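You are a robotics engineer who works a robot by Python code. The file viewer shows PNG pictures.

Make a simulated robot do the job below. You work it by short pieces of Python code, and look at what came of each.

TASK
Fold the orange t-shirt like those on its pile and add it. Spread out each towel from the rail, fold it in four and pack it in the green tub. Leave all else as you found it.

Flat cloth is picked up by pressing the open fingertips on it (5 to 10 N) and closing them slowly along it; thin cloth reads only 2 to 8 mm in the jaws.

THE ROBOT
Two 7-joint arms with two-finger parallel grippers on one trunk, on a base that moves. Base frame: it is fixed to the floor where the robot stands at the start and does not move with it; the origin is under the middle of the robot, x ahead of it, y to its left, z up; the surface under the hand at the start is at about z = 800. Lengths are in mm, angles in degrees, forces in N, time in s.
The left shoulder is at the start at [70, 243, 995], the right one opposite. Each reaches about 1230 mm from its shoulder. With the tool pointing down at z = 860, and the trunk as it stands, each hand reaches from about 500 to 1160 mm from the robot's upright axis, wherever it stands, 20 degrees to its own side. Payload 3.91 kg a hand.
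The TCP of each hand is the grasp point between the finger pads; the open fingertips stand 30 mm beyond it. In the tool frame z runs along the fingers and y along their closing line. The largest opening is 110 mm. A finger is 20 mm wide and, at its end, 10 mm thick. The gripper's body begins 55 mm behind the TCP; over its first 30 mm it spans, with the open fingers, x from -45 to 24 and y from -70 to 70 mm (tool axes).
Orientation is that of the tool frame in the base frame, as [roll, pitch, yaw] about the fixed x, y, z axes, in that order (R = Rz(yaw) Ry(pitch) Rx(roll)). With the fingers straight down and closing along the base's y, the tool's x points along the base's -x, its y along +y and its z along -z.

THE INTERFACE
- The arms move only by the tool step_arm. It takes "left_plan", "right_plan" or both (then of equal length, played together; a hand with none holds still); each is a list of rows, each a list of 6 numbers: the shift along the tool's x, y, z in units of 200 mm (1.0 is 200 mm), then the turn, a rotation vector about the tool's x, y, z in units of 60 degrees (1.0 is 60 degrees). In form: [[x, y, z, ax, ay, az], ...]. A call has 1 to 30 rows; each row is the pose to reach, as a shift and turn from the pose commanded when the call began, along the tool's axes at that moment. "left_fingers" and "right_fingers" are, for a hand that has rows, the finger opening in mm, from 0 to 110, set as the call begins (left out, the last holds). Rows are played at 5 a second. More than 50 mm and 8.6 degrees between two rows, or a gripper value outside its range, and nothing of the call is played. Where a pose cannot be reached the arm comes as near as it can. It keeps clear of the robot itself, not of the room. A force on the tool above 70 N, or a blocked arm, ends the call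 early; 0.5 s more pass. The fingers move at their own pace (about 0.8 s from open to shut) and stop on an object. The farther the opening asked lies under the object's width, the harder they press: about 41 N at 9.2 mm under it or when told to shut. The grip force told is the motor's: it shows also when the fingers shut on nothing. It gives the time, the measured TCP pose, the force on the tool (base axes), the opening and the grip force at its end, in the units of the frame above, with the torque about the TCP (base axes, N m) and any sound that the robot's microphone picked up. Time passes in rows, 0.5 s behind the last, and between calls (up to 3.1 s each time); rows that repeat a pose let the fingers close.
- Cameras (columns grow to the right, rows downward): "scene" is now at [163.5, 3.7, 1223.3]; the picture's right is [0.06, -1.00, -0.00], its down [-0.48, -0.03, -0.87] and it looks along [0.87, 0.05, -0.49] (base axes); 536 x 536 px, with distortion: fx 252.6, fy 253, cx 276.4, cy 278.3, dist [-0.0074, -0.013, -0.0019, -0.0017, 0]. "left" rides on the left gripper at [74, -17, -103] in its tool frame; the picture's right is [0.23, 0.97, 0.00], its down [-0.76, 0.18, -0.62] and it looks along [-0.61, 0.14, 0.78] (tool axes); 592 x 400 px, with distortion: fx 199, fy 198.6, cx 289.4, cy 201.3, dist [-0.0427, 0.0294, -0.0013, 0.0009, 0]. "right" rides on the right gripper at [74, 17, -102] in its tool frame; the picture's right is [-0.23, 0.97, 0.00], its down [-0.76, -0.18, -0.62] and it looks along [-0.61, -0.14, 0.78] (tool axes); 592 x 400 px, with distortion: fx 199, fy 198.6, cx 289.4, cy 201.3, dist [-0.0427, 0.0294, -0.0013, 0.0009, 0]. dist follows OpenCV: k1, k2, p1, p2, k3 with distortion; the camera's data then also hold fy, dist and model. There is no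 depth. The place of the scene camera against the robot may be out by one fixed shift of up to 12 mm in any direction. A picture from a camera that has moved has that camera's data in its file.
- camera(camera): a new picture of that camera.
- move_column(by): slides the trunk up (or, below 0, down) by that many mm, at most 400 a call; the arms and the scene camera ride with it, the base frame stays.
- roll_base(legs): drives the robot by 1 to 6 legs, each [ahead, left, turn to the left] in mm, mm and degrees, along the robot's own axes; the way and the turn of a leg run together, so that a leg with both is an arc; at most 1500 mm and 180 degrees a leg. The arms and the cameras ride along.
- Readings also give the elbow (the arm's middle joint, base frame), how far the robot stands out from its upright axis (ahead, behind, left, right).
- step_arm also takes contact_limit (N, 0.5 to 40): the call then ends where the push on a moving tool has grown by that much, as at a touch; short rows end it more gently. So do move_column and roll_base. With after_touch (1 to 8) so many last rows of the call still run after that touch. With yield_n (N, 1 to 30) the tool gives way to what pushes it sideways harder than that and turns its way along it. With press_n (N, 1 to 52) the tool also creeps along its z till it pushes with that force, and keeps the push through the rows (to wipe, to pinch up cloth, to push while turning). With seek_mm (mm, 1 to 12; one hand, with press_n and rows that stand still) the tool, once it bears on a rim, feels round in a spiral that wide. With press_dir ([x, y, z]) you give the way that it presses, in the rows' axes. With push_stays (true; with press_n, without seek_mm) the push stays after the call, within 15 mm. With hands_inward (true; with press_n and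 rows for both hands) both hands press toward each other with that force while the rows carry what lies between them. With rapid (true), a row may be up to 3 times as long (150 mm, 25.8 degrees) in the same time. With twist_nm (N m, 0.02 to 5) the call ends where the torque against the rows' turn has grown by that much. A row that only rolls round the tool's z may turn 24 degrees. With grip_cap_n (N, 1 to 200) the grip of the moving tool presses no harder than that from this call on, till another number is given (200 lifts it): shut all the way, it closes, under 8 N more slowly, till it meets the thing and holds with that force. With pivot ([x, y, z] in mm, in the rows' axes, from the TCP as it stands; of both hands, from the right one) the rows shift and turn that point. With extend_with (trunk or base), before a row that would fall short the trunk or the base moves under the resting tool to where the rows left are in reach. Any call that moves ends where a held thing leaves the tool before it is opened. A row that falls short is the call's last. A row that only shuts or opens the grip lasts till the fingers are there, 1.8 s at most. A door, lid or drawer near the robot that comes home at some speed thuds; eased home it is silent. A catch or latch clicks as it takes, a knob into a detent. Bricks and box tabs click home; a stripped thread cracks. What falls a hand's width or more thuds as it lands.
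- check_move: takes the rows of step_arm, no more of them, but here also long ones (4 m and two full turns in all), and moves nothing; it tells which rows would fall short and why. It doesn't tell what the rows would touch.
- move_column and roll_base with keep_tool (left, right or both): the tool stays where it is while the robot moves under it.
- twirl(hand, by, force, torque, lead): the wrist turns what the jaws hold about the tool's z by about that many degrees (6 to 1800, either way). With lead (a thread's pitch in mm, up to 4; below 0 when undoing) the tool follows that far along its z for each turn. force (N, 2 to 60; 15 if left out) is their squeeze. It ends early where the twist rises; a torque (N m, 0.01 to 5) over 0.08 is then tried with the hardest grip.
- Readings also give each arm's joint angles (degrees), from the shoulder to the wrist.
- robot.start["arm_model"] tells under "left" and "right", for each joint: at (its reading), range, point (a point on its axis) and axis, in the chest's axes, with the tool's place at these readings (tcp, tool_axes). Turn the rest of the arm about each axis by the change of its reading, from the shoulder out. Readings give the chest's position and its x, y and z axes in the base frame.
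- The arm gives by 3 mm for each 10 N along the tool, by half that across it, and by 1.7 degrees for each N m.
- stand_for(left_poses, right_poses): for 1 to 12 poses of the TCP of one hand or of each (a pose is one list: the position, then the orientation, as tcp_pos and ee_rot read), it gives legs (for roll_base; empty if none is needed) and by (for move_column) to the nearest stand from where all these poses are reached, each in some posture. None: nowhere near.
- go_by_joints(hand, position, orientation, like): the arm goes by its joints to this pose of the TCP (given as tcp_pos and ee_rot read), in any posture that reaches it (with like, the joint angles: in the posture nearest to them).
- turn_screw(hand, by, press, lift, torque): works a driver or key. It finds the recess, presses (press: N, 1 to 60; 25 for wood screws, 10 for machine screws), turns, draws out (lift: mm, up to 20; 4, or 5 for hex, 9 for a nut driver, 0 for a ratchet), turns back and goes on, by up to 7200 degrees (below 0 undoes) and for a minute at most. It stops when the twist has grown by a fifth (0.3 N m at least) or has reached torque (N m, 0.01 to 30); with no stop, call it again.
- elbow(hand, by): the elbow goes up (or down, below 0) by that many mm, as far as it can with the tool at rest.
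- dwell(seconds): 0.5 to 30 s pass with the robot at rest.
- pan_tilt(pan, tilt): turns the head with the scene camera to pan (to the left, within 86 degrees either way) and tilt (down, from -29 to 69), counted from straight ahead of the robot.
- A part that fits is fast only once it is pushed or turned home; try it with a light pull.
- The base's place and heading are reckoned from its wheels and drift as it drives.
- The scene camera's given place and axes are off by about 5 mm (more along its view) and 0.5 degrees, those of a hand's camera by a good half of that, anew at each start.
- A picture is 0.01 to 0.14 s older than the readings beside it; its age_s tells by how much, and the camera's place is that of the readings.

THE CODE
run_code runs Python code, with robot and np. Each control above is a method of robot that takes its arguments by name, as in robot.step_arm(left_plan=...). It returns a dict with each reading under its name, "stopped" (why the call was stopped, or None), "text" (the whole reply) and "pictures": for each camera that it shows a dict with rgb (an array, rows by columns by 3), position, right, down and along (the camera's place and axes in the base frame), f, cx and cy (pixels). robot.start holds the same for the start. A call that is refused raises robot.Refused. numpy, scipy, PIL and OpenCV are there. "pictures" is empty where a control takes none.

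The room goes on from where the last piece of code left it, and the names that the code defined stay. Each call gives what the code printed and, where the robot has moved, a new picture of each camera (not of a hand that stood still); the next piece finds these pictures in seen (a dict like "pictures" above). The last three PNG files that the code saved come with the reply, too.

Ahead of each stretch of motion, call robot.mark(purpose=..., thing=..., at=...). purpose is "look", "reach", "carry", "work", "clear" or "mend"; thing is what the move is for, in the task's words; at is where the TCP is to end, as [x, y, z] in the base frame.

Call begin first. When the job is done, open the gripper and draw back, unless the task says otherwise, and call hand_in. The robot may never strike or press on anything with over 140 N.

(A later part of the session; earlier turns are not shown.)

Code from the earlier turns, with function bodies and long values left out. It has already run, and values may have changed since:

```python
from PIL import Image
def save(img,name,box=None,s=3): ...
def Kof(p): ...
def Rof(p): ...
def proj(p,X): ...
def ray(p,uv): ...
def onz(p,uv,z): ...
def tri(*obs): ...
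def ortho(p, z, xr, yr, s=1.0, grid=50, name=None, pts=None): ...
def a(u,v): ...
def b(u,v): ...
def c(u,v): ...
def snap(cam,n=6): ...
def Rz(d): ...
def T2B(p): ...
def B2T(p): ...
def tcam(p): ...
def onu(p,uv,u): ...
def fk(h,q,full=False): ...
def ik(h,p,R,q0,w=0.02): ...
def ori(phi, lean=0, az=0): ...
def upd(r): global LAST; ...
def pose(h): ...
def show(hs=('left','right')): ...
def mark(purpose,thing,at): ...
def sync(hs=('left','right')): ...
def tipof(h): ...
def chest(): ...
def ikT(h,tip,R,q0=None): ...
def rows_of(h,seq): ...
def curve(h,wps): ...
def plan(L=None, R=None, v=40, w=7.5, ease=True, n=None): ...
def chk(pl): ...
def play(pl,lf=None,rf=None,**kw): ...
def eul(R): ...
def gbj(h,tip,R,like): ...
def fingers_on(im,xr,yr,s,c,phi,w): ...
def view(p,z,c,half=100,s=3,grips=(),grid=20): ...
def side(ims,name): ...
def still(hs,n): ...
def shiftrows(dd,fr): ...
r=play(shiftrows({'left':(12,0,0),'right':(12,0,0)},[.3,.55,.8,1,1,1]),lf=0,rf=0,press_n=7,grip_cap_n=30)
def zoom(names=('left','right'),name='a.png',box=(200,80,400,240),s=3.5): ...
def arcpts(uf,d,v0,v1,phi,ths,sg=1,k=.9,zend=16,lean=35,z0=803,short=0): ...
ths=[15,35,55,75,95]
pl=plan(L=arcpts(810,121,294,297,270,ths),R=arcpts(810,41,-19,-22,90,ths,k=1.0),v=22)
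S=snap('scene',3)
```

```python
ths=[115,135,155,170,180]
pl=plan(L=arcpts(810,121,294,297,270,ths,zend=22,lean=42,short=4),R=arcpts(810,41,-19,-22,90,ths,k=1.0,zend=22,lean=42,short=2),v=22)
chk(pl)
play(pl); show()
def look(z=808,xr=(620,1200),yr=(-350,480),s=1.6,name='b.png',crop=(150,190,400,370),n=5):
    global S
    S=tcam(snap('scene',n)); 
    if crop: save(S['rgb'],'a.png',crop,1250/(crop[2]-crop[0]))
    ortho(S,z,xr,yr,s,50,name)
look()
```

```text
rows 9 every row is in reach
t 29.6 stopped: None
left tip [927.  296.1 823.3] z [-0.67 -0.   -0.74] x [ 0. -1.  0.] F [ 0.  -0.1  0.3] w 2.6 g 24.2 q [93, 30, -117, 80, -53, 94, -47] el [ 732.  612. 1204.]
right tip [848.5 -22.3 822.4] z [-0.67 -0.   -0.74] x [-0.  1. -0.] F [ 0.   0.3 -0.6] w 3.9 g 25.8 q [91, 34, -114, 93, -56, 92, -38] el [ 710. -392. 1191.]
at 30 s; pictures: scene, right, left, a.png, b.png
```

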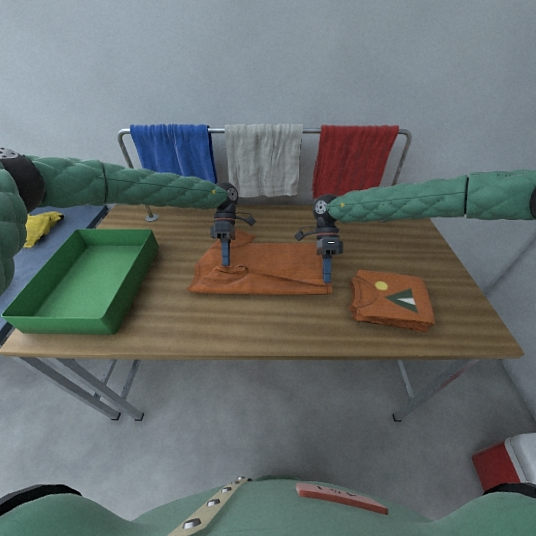

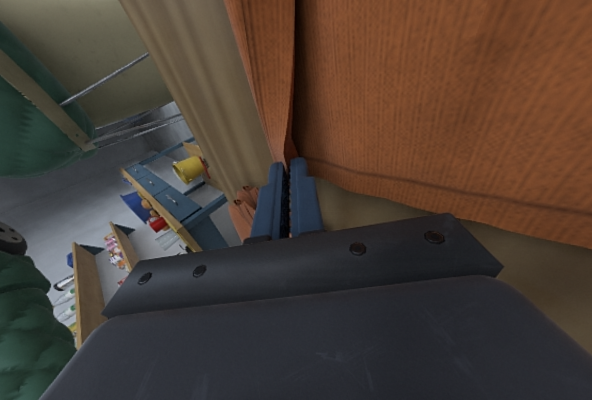

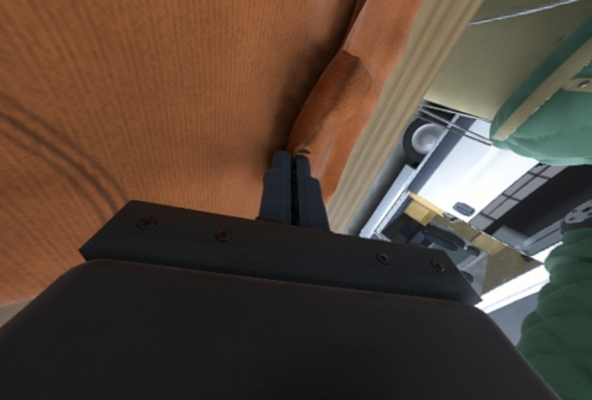

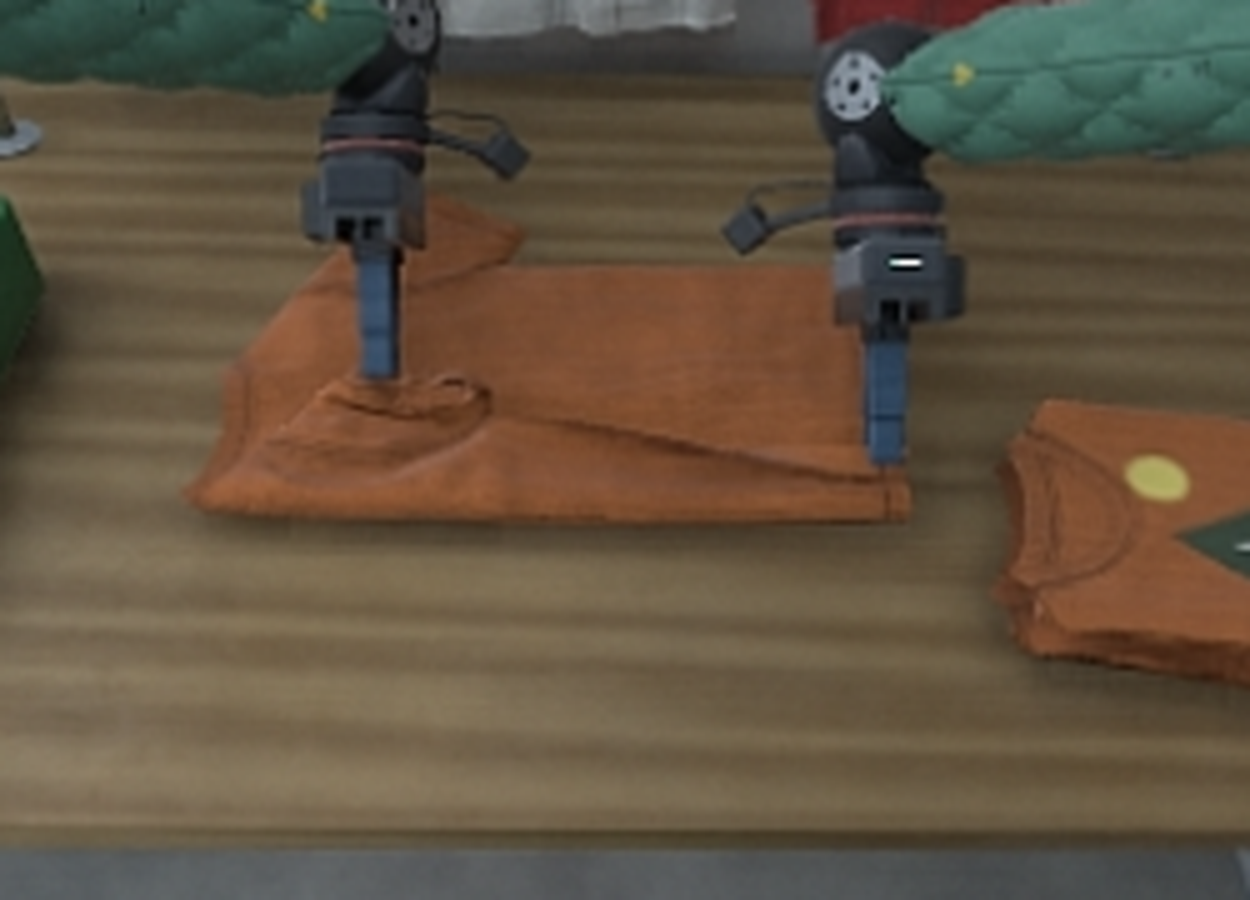

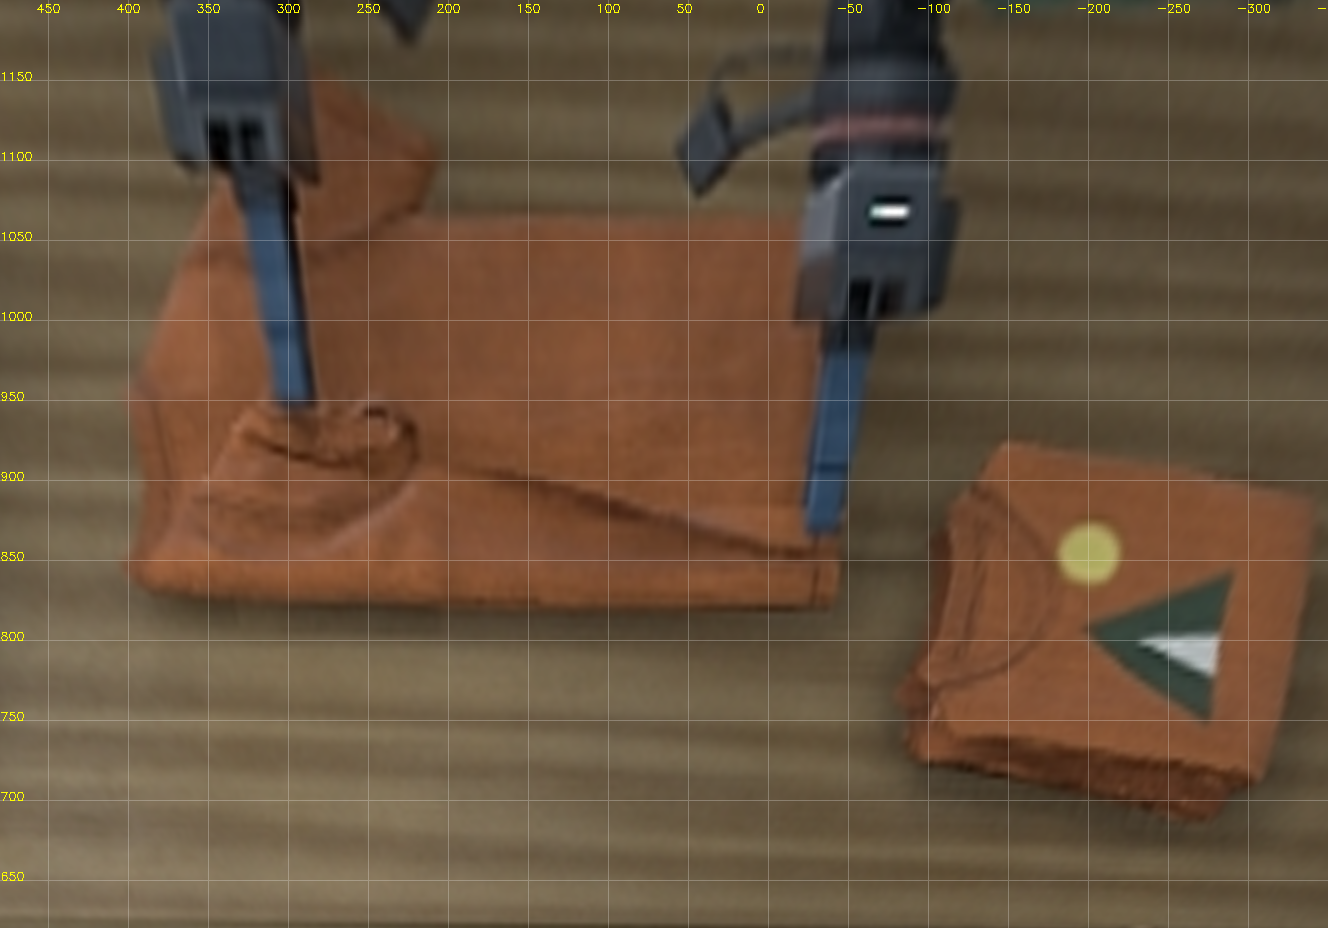

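```python
play(plan(L=[((914,296,822),ori(270,42,180))],R=[((843,-22,821),ori(90,42,180))],v=8,ease=False))
mark('clear','orange t-shirt',(1128,292,870))
pl=plan(L=[((950,296,830),ori(270,42,180)),((1020,294,870),ori(270,25,180)),((1128,292,845),ori(270))],
        R=[((875,-22,829),ori(90,42,180)),((945,-21,868),ori(90,25,180)),((1042,-20,845),ori(90))],v=[14,30,35])
for h in pl: pl[h]=[tipof(h)]*2+pl[h]
chk(pl)
play(pl,lf=30,rf=30); show(); look()
```

```text
rows 13 every row is in reach
t 34.4 stopped: None
left tip [1128.2  291.6  843.4] z [-0. -0. -1.] x [ 0. -1.  0.] F [0.  0.  0.1] w 29.6 g 0.1 q [97, 27, -116, 73, -77, 69, -47] el [ 744.  583. 1239.]
right tip [1041.9  -20.3  843.2] z [ 0.   -0.01 -1.  ] x [ 0.    1.   -0.01] F [ 0.1  0.  -0.1] w 29.8 g 0.1 q [97, 32, -114, 88, -84, 70, -36] el [ 717. -374. 1239.]
at 34 s; pictures: scene, right, left, a.png, b.png
```

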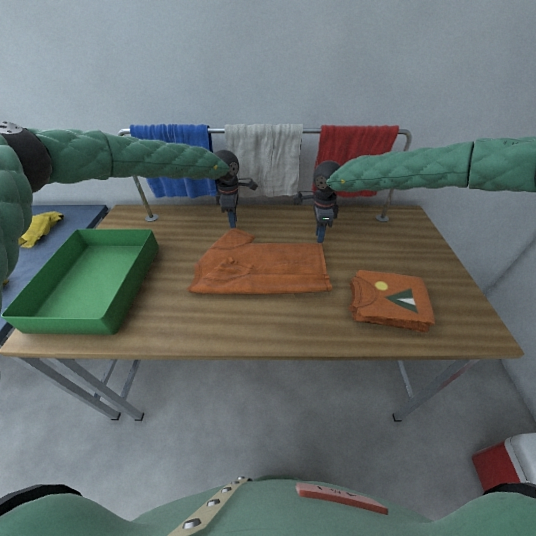

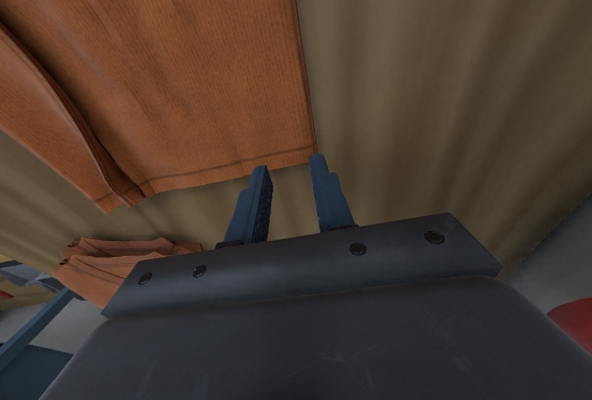

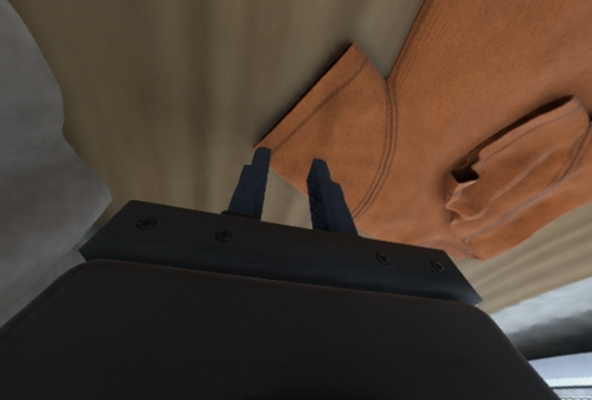

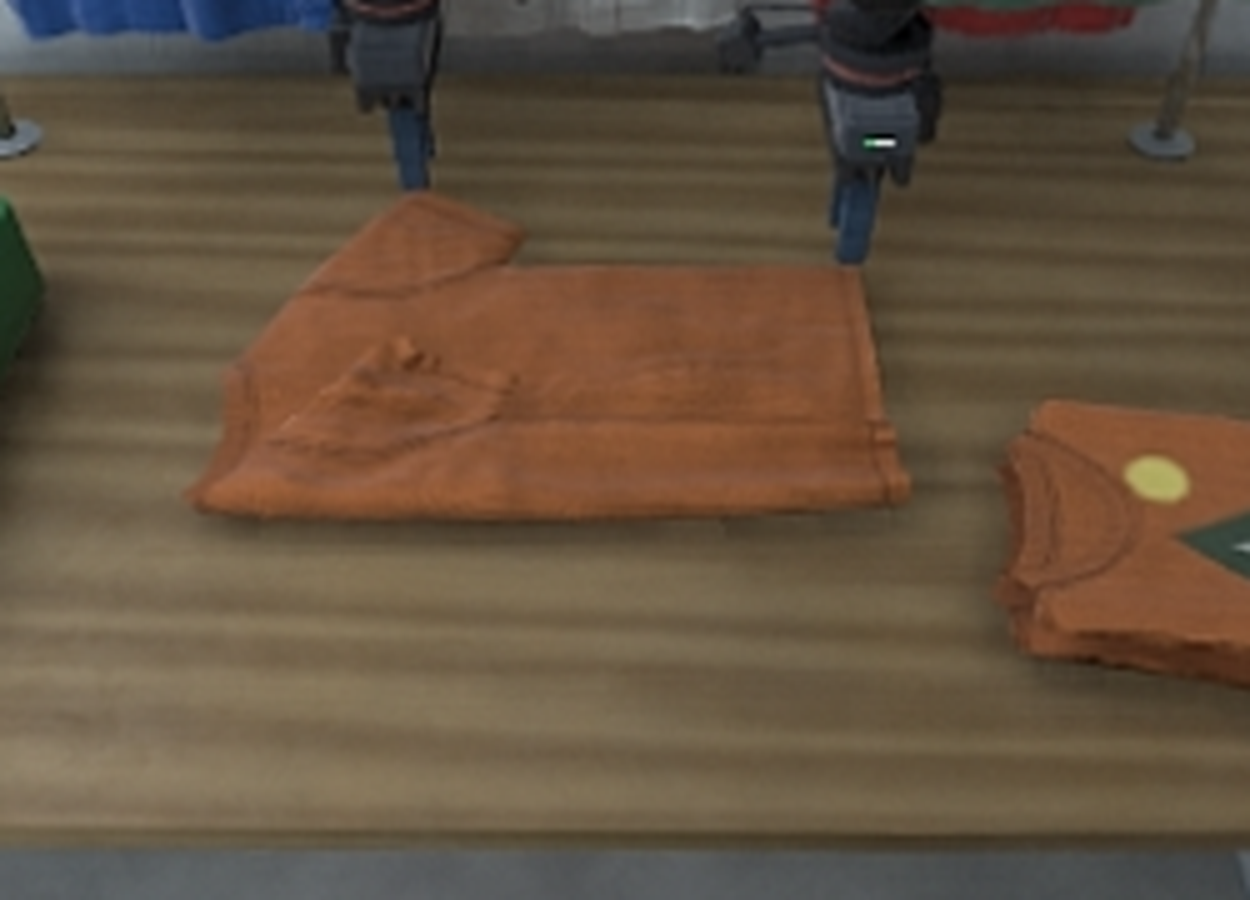

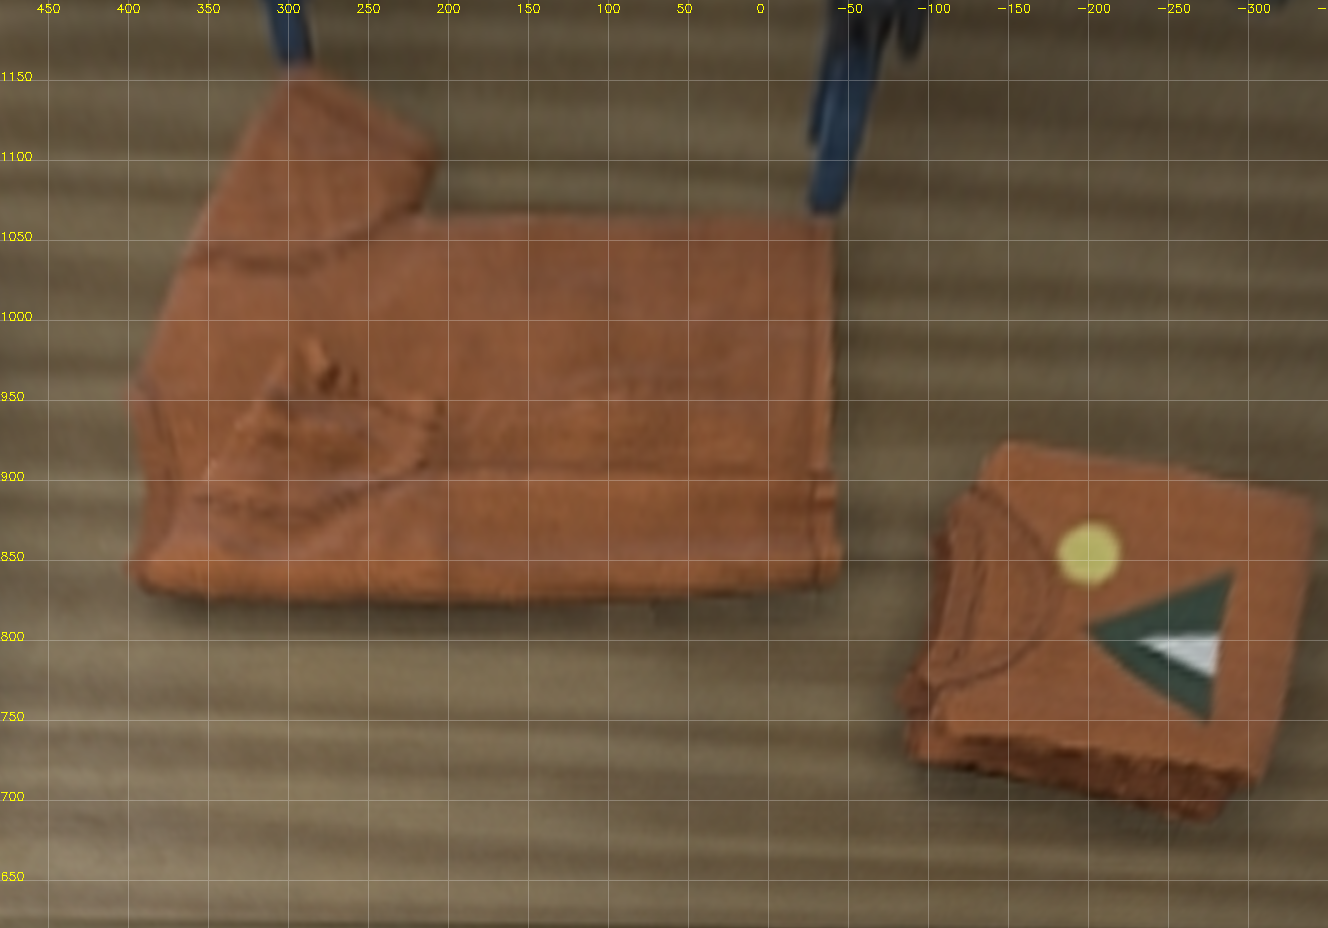

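```python
L3,R3=tcam(snap('left',3)),tcam(snap('right',3))
side([view(L3,806,(1010,290),200,1.75,[((1128,292),270,30)]),view(R3,806,(940,20),160,2.1875,[((1042,-20),90,30)])],'a.png')
save(R3['rgb'],'b.png',(0,0,340,280),4)
save(L3['rgb'],'c.png',(240,20,592,290),4)
```

```text
at 34 s; pictures: a.png, b.png, c.png
```

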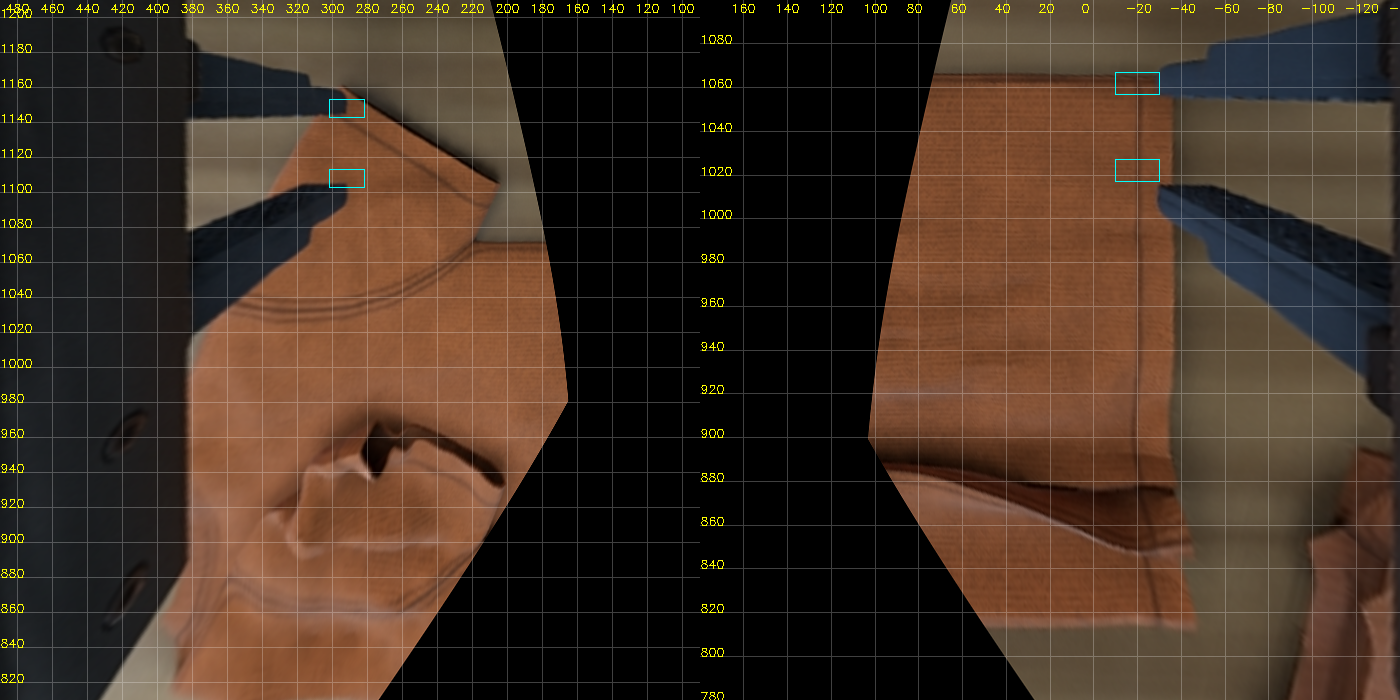

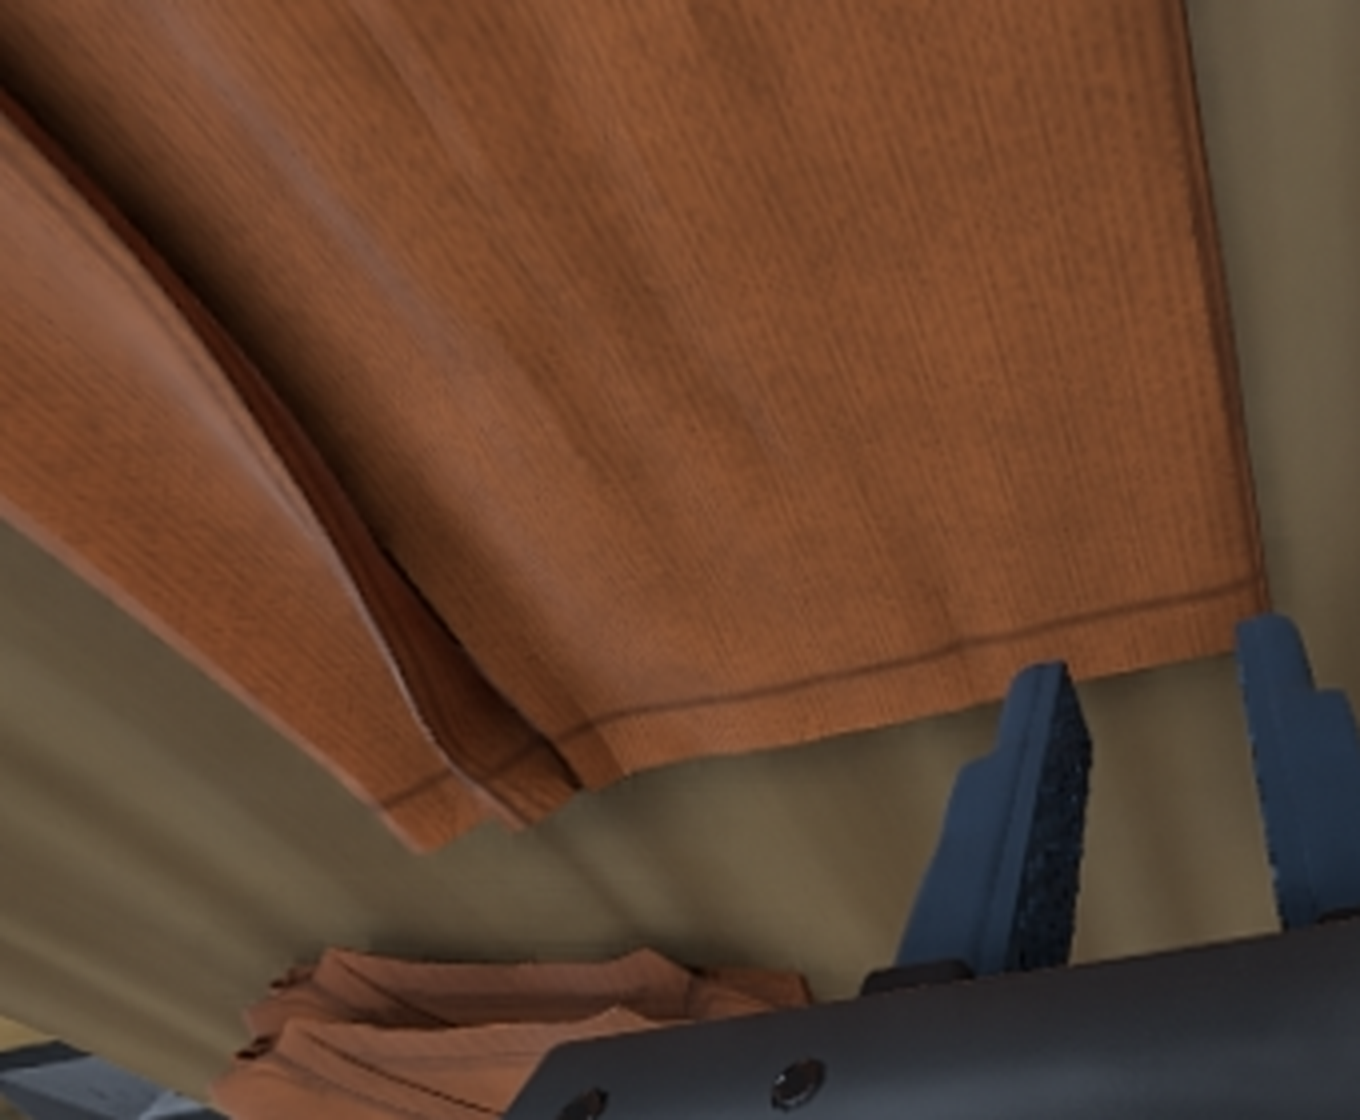

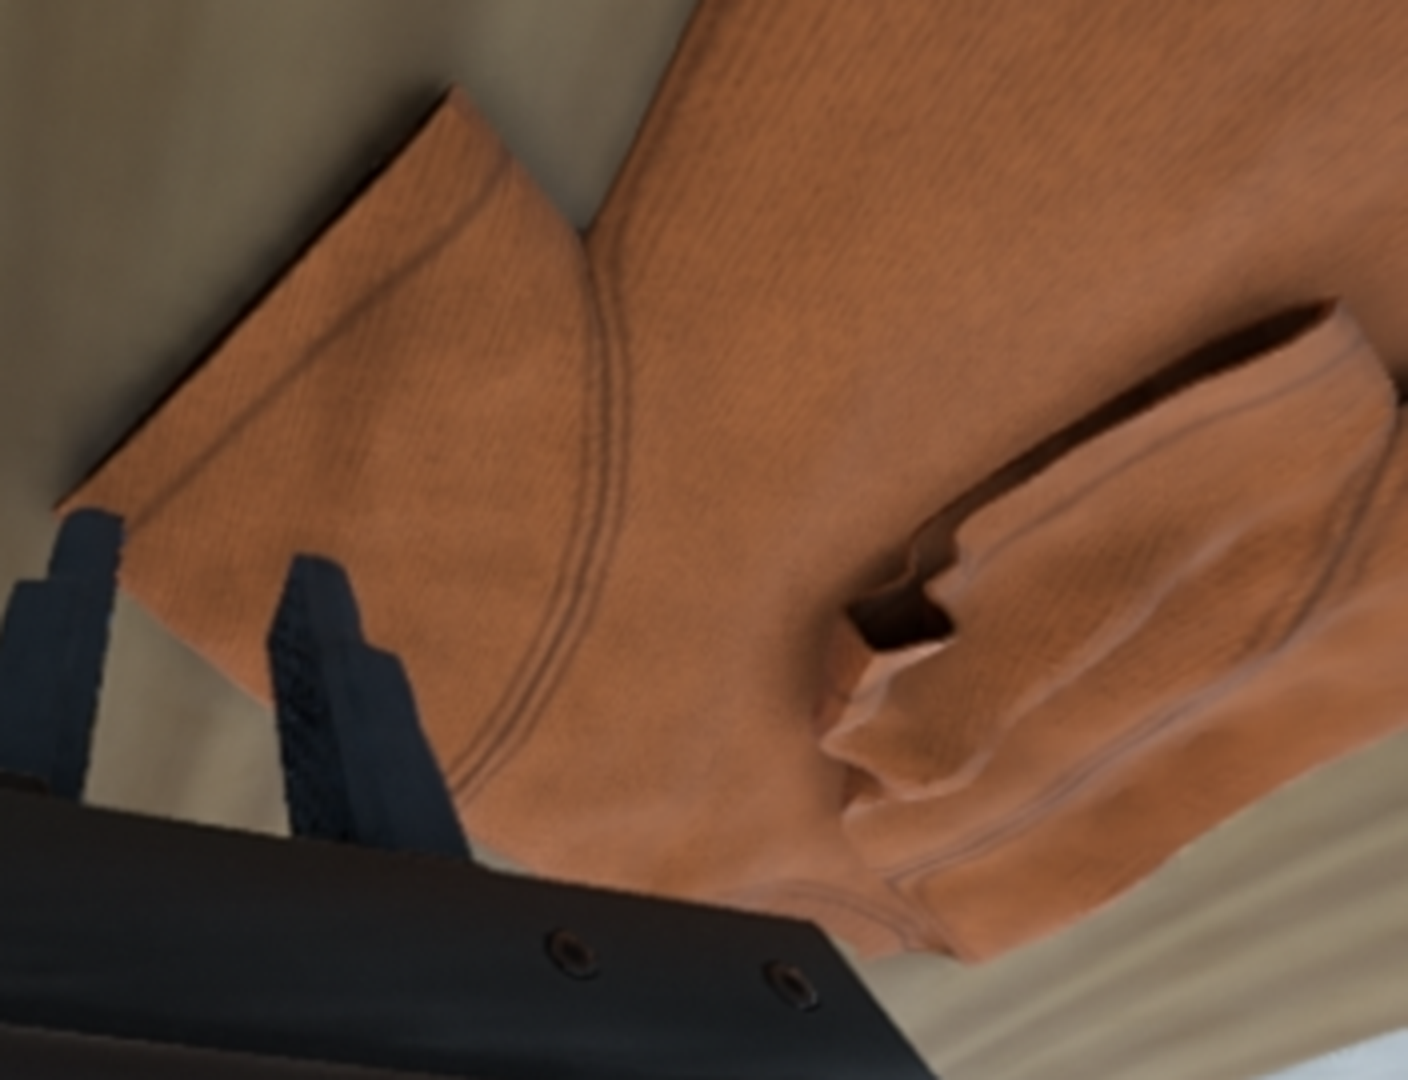

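```python
def pinch(tg,shift,zt=807,press=7,cap=30,n=5,v=14):
    # tg: {hand:(u,v,R)}
    pl=plan(L=[((*tg['left'][:2],zt),tg['left'][2])] if 'left' in tg else None,R=[((*tg['right'][:2],zt),tg['right'][2])] if 'right' in tg else None,v=v)
    play(pl)
    play(still(tuple(tg),n),press_n=press); show(tuple(tg))
    play(shiftrows(shift,[.3,.55,.8,1,1,1]),lf=0 if 'left' in tg else None,rf=0 if 'right' in tg else None,press_n=press,grip_cap_n=cap); show(tuple(tg))
mark('reach','orange t-shirt',(1130,291,832))
pinch({'left':(1130,291,ori(270)),'right':(1044,-20,ori(90))},{'left':(-12,0,0),'right':(-12,0,0)})
zoom()
```

```text
off right [-0.3 -0.5 -5.9]
t 37.5 stopped: None
left tip [1129.9  290.3  802.7] z [ 0. -0. -1.] x [ 0. -1.  0.] F [-1.8  0.6  8. ] w 29.5 g 0.0 q [94, 26, -117, 71, -78, 67, -48] el [ 749.  575. 1214.]
right tip [1043.6  -20.7  801.1] z [-0.   -0.01 -1.  ] x [ 0.    1.   -0.01] F [-1.  -0.6  8.2] w 29.9 g 0.2 q [94, 31, -114, 86, -85, 68, -37] el [ 724. -366. 1214.]
t 39.1 stopped: None
left tip [1118.9  290.2  802.7] z [ 0.01 -0.01 -1.  ] x [ 0.   -1.    0.01] F [ 2.  -0.1  7.4] w 1.8 g 40.4 q [94, 27, -117, 74, -79, 66, -46] el [ 745.  585. 1218.]
right tip [1032.4  -20.3  801.2] z [ 0.   -0.01 -1.  ] x [ 0.    1.   -0.01] F [0.8 0.1 7.1] w 4.0 g 27.0 q [94, 32, -115, 88, -86, 68, -35] el [ 720. -373. 1216.]
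at 39 s; pictures: scene, right, left, a.png
```

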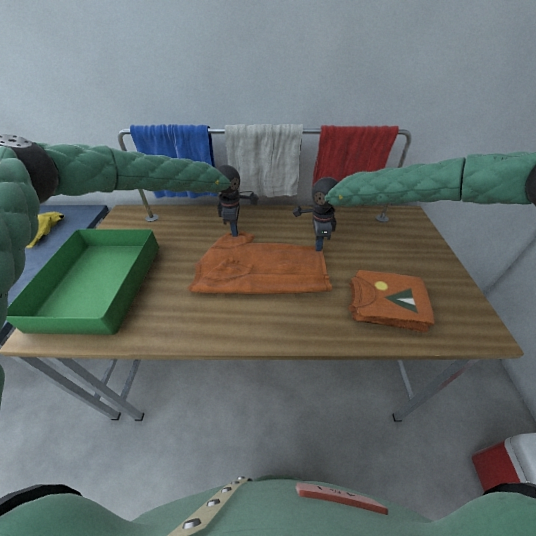

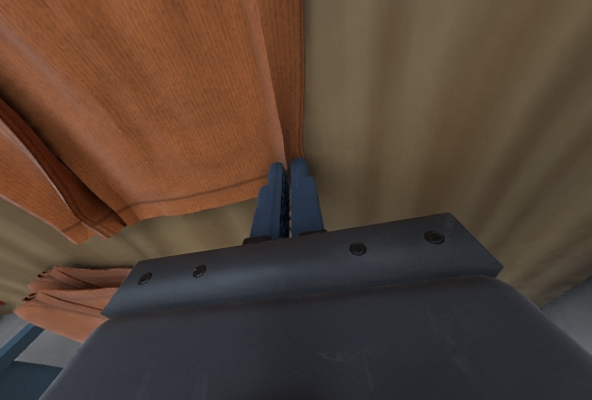

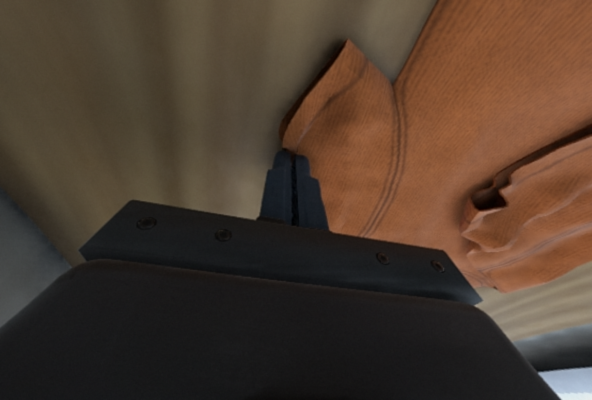

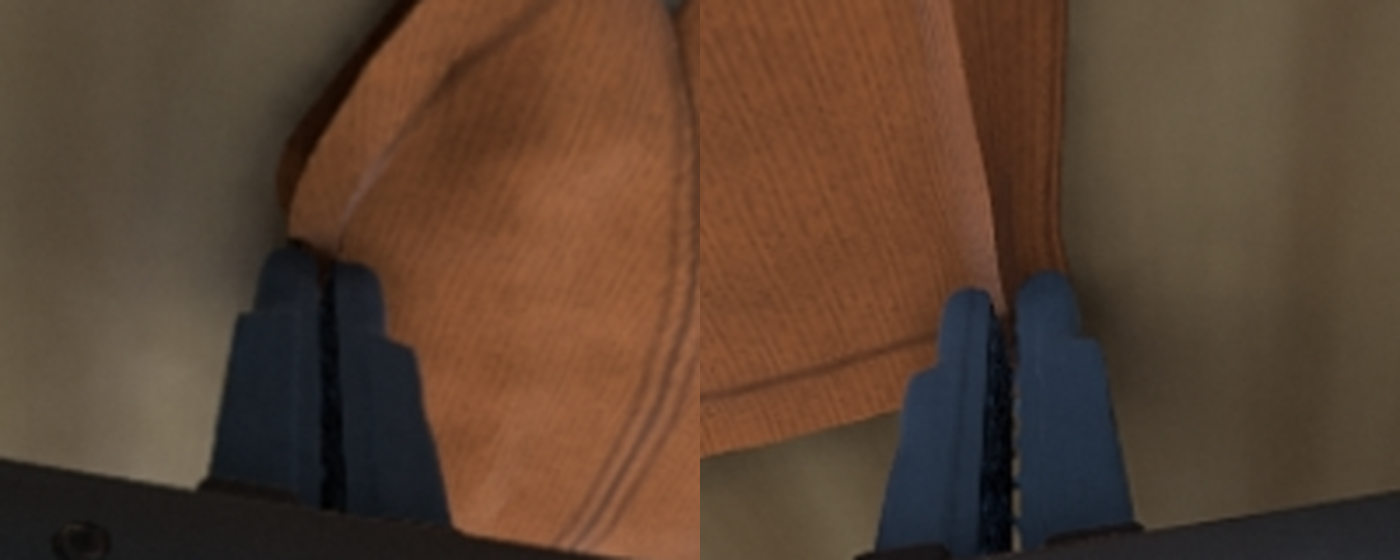

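```python
mark('work','orange t-shirt',(910,293,858))
ths=[15,35,55,75,95,115,135,155,170,180]
pl=plan(L=arcpts(1003,115,290,293,270,ths,sg=-1,zend=34,lean=42,short=10),R=arcpts(1003,30,-20,-23,90,ths,sg=-1,k=1.1,zend=20,lean=42,short=2),v=22)
chk(pl)
play(pl); show(); look()
```

```text
rows 17 every row is in reach
t 43.1 stopped: None
left tip [896.  293.3 834. ] z [ 0.67 -0.   -0.74] x [ 0. -1.  0.] F [-0.2 -0.1  0.6] w 1.8 g 25.1 q [99, 44, -126, 126, -150, 66, 15] el [ 654.  726. 1240.]
right tip [974.3 -23.  819.9] z [ 0.67 -0.01 -0.74] x [ 0.    1.   -0.01] F [0.3 0.1 0.2] w 3.9 g 26.9 q [94, 41, -120, 116, -148, 62, 8] el [ 672. -447. 1212.]
at 44 s; pictures: scene, right, left, a.png, b.png
```

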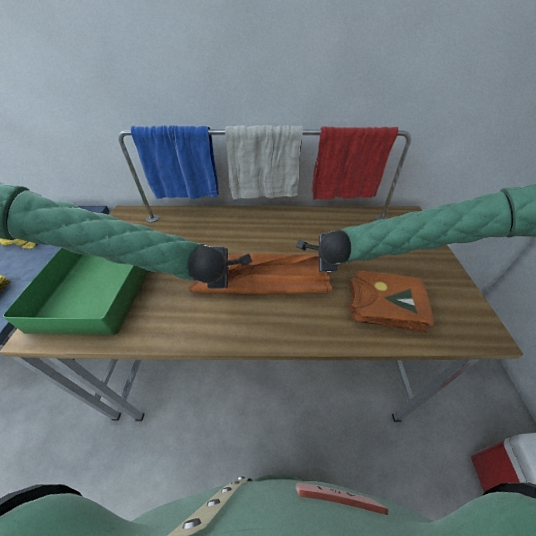

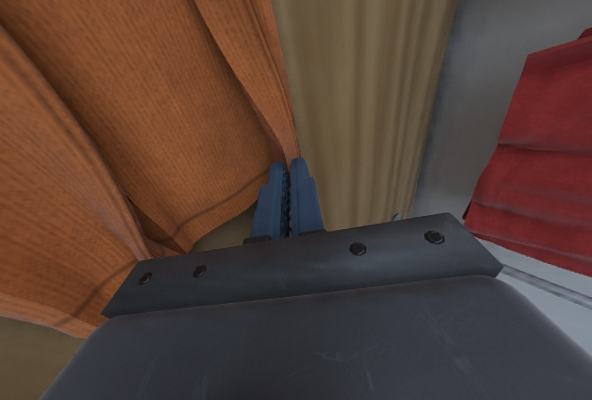

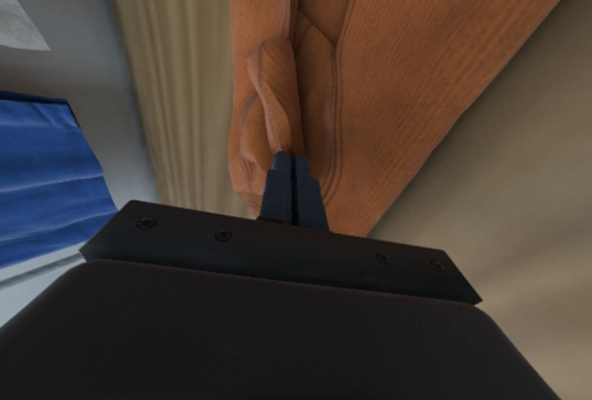

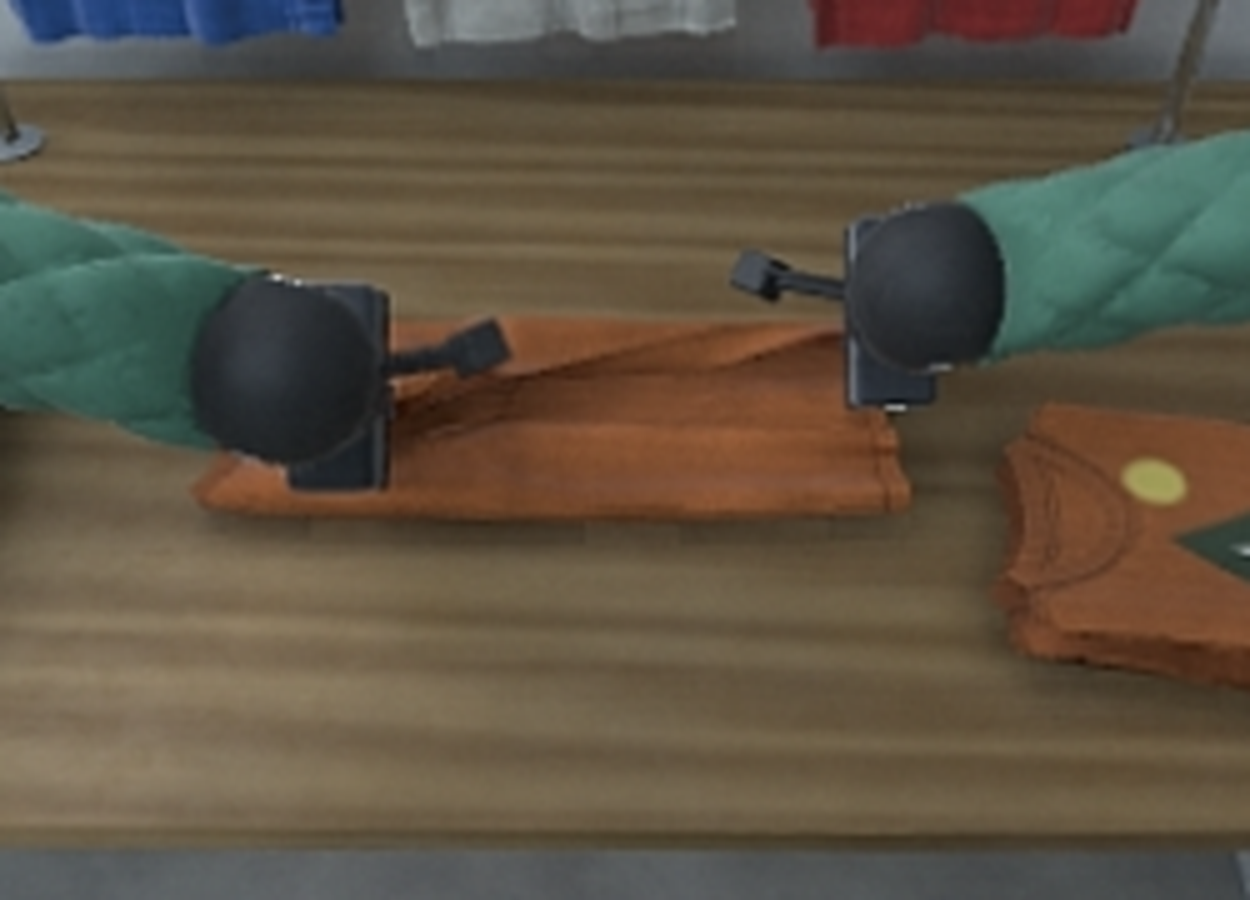

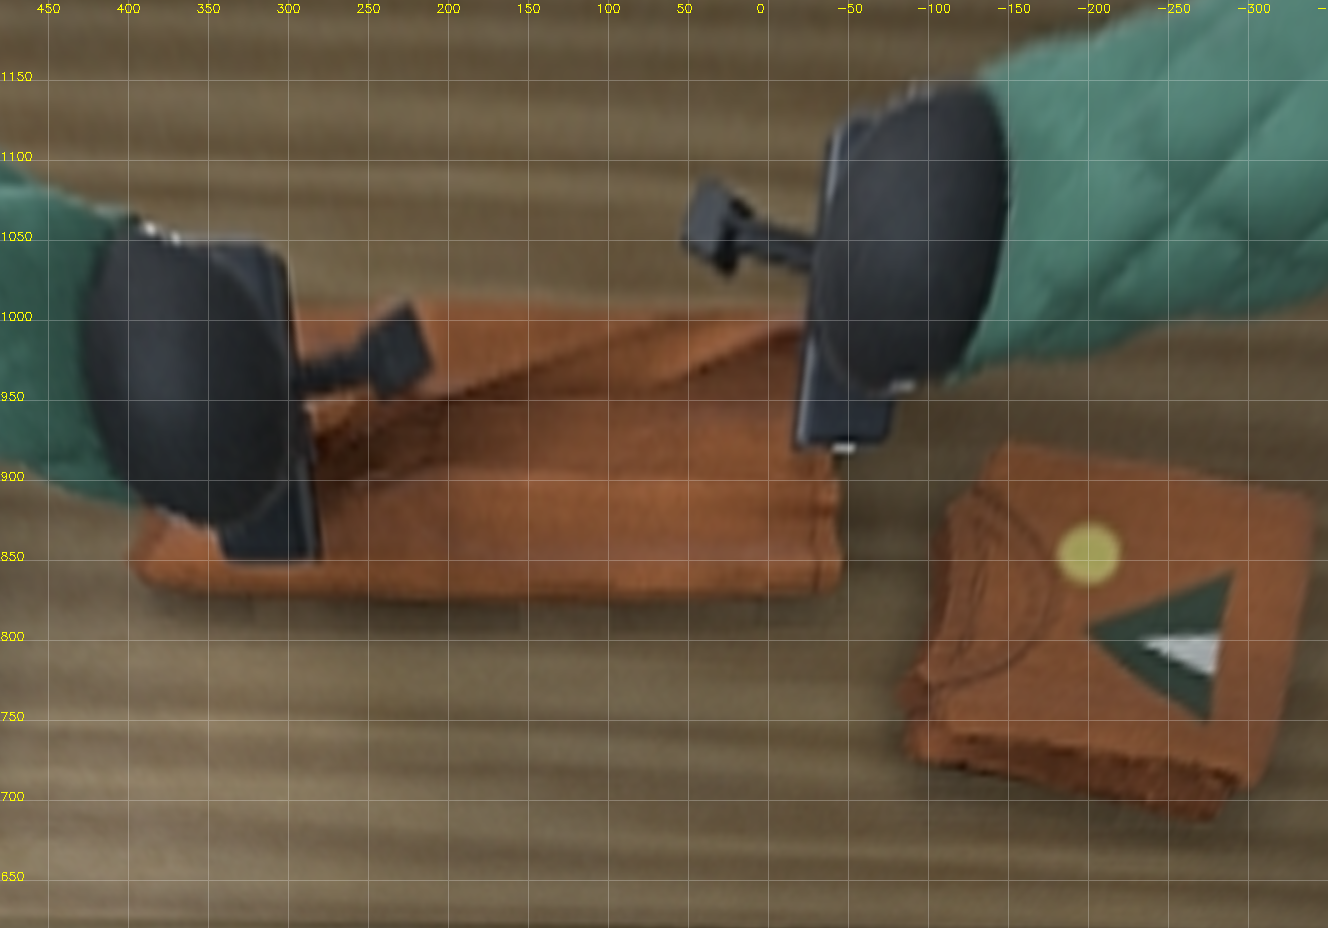

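```python
mark('clear','orange t-shirt',(900,330,960))
pl=plan(L=[((860,293,842),ori(270,42,0)),((835,305,885),ori(280,25,0)),((870,370,960),ori(310,5,0))],
        R=[((942,-23,828),ori(90,42,0)),((900,-15,875),ori(80,28,0)),((830,40,950),ori(50,15,0))],v=[14,30,35])
for h in pl: pl[h]=[tipof(h)]*2+pl[h]
chk(pl)
play(pl,lf=34,rf=32); show(); look()
```

```text
rows 14 every row is in reach
t 47.9 stopped: None
left tip [868.7 370.2 956. ] z [ 0.09 -0.   -1.  ] x [ 0.64 -0.76  0.06] F [-0.1  0.2  0.1] w 33.8 g 0.1 q [111, 53, -117, 119, -89, 73, 14] el [ 582.  783. 1303.]
right tip [829.   40.3 946.2] z [ 0.26 -0.   -0.97] x [0.62 0.77 0.16] F [-0.2 -0.5 -0.1] w 31.8 g 0.1 q [102, 40, -107, 126, -104, 76, 37] el [ 671. -440. 1271.]
at 48 s; pictures: scene, right, left, a.png, b.png
```

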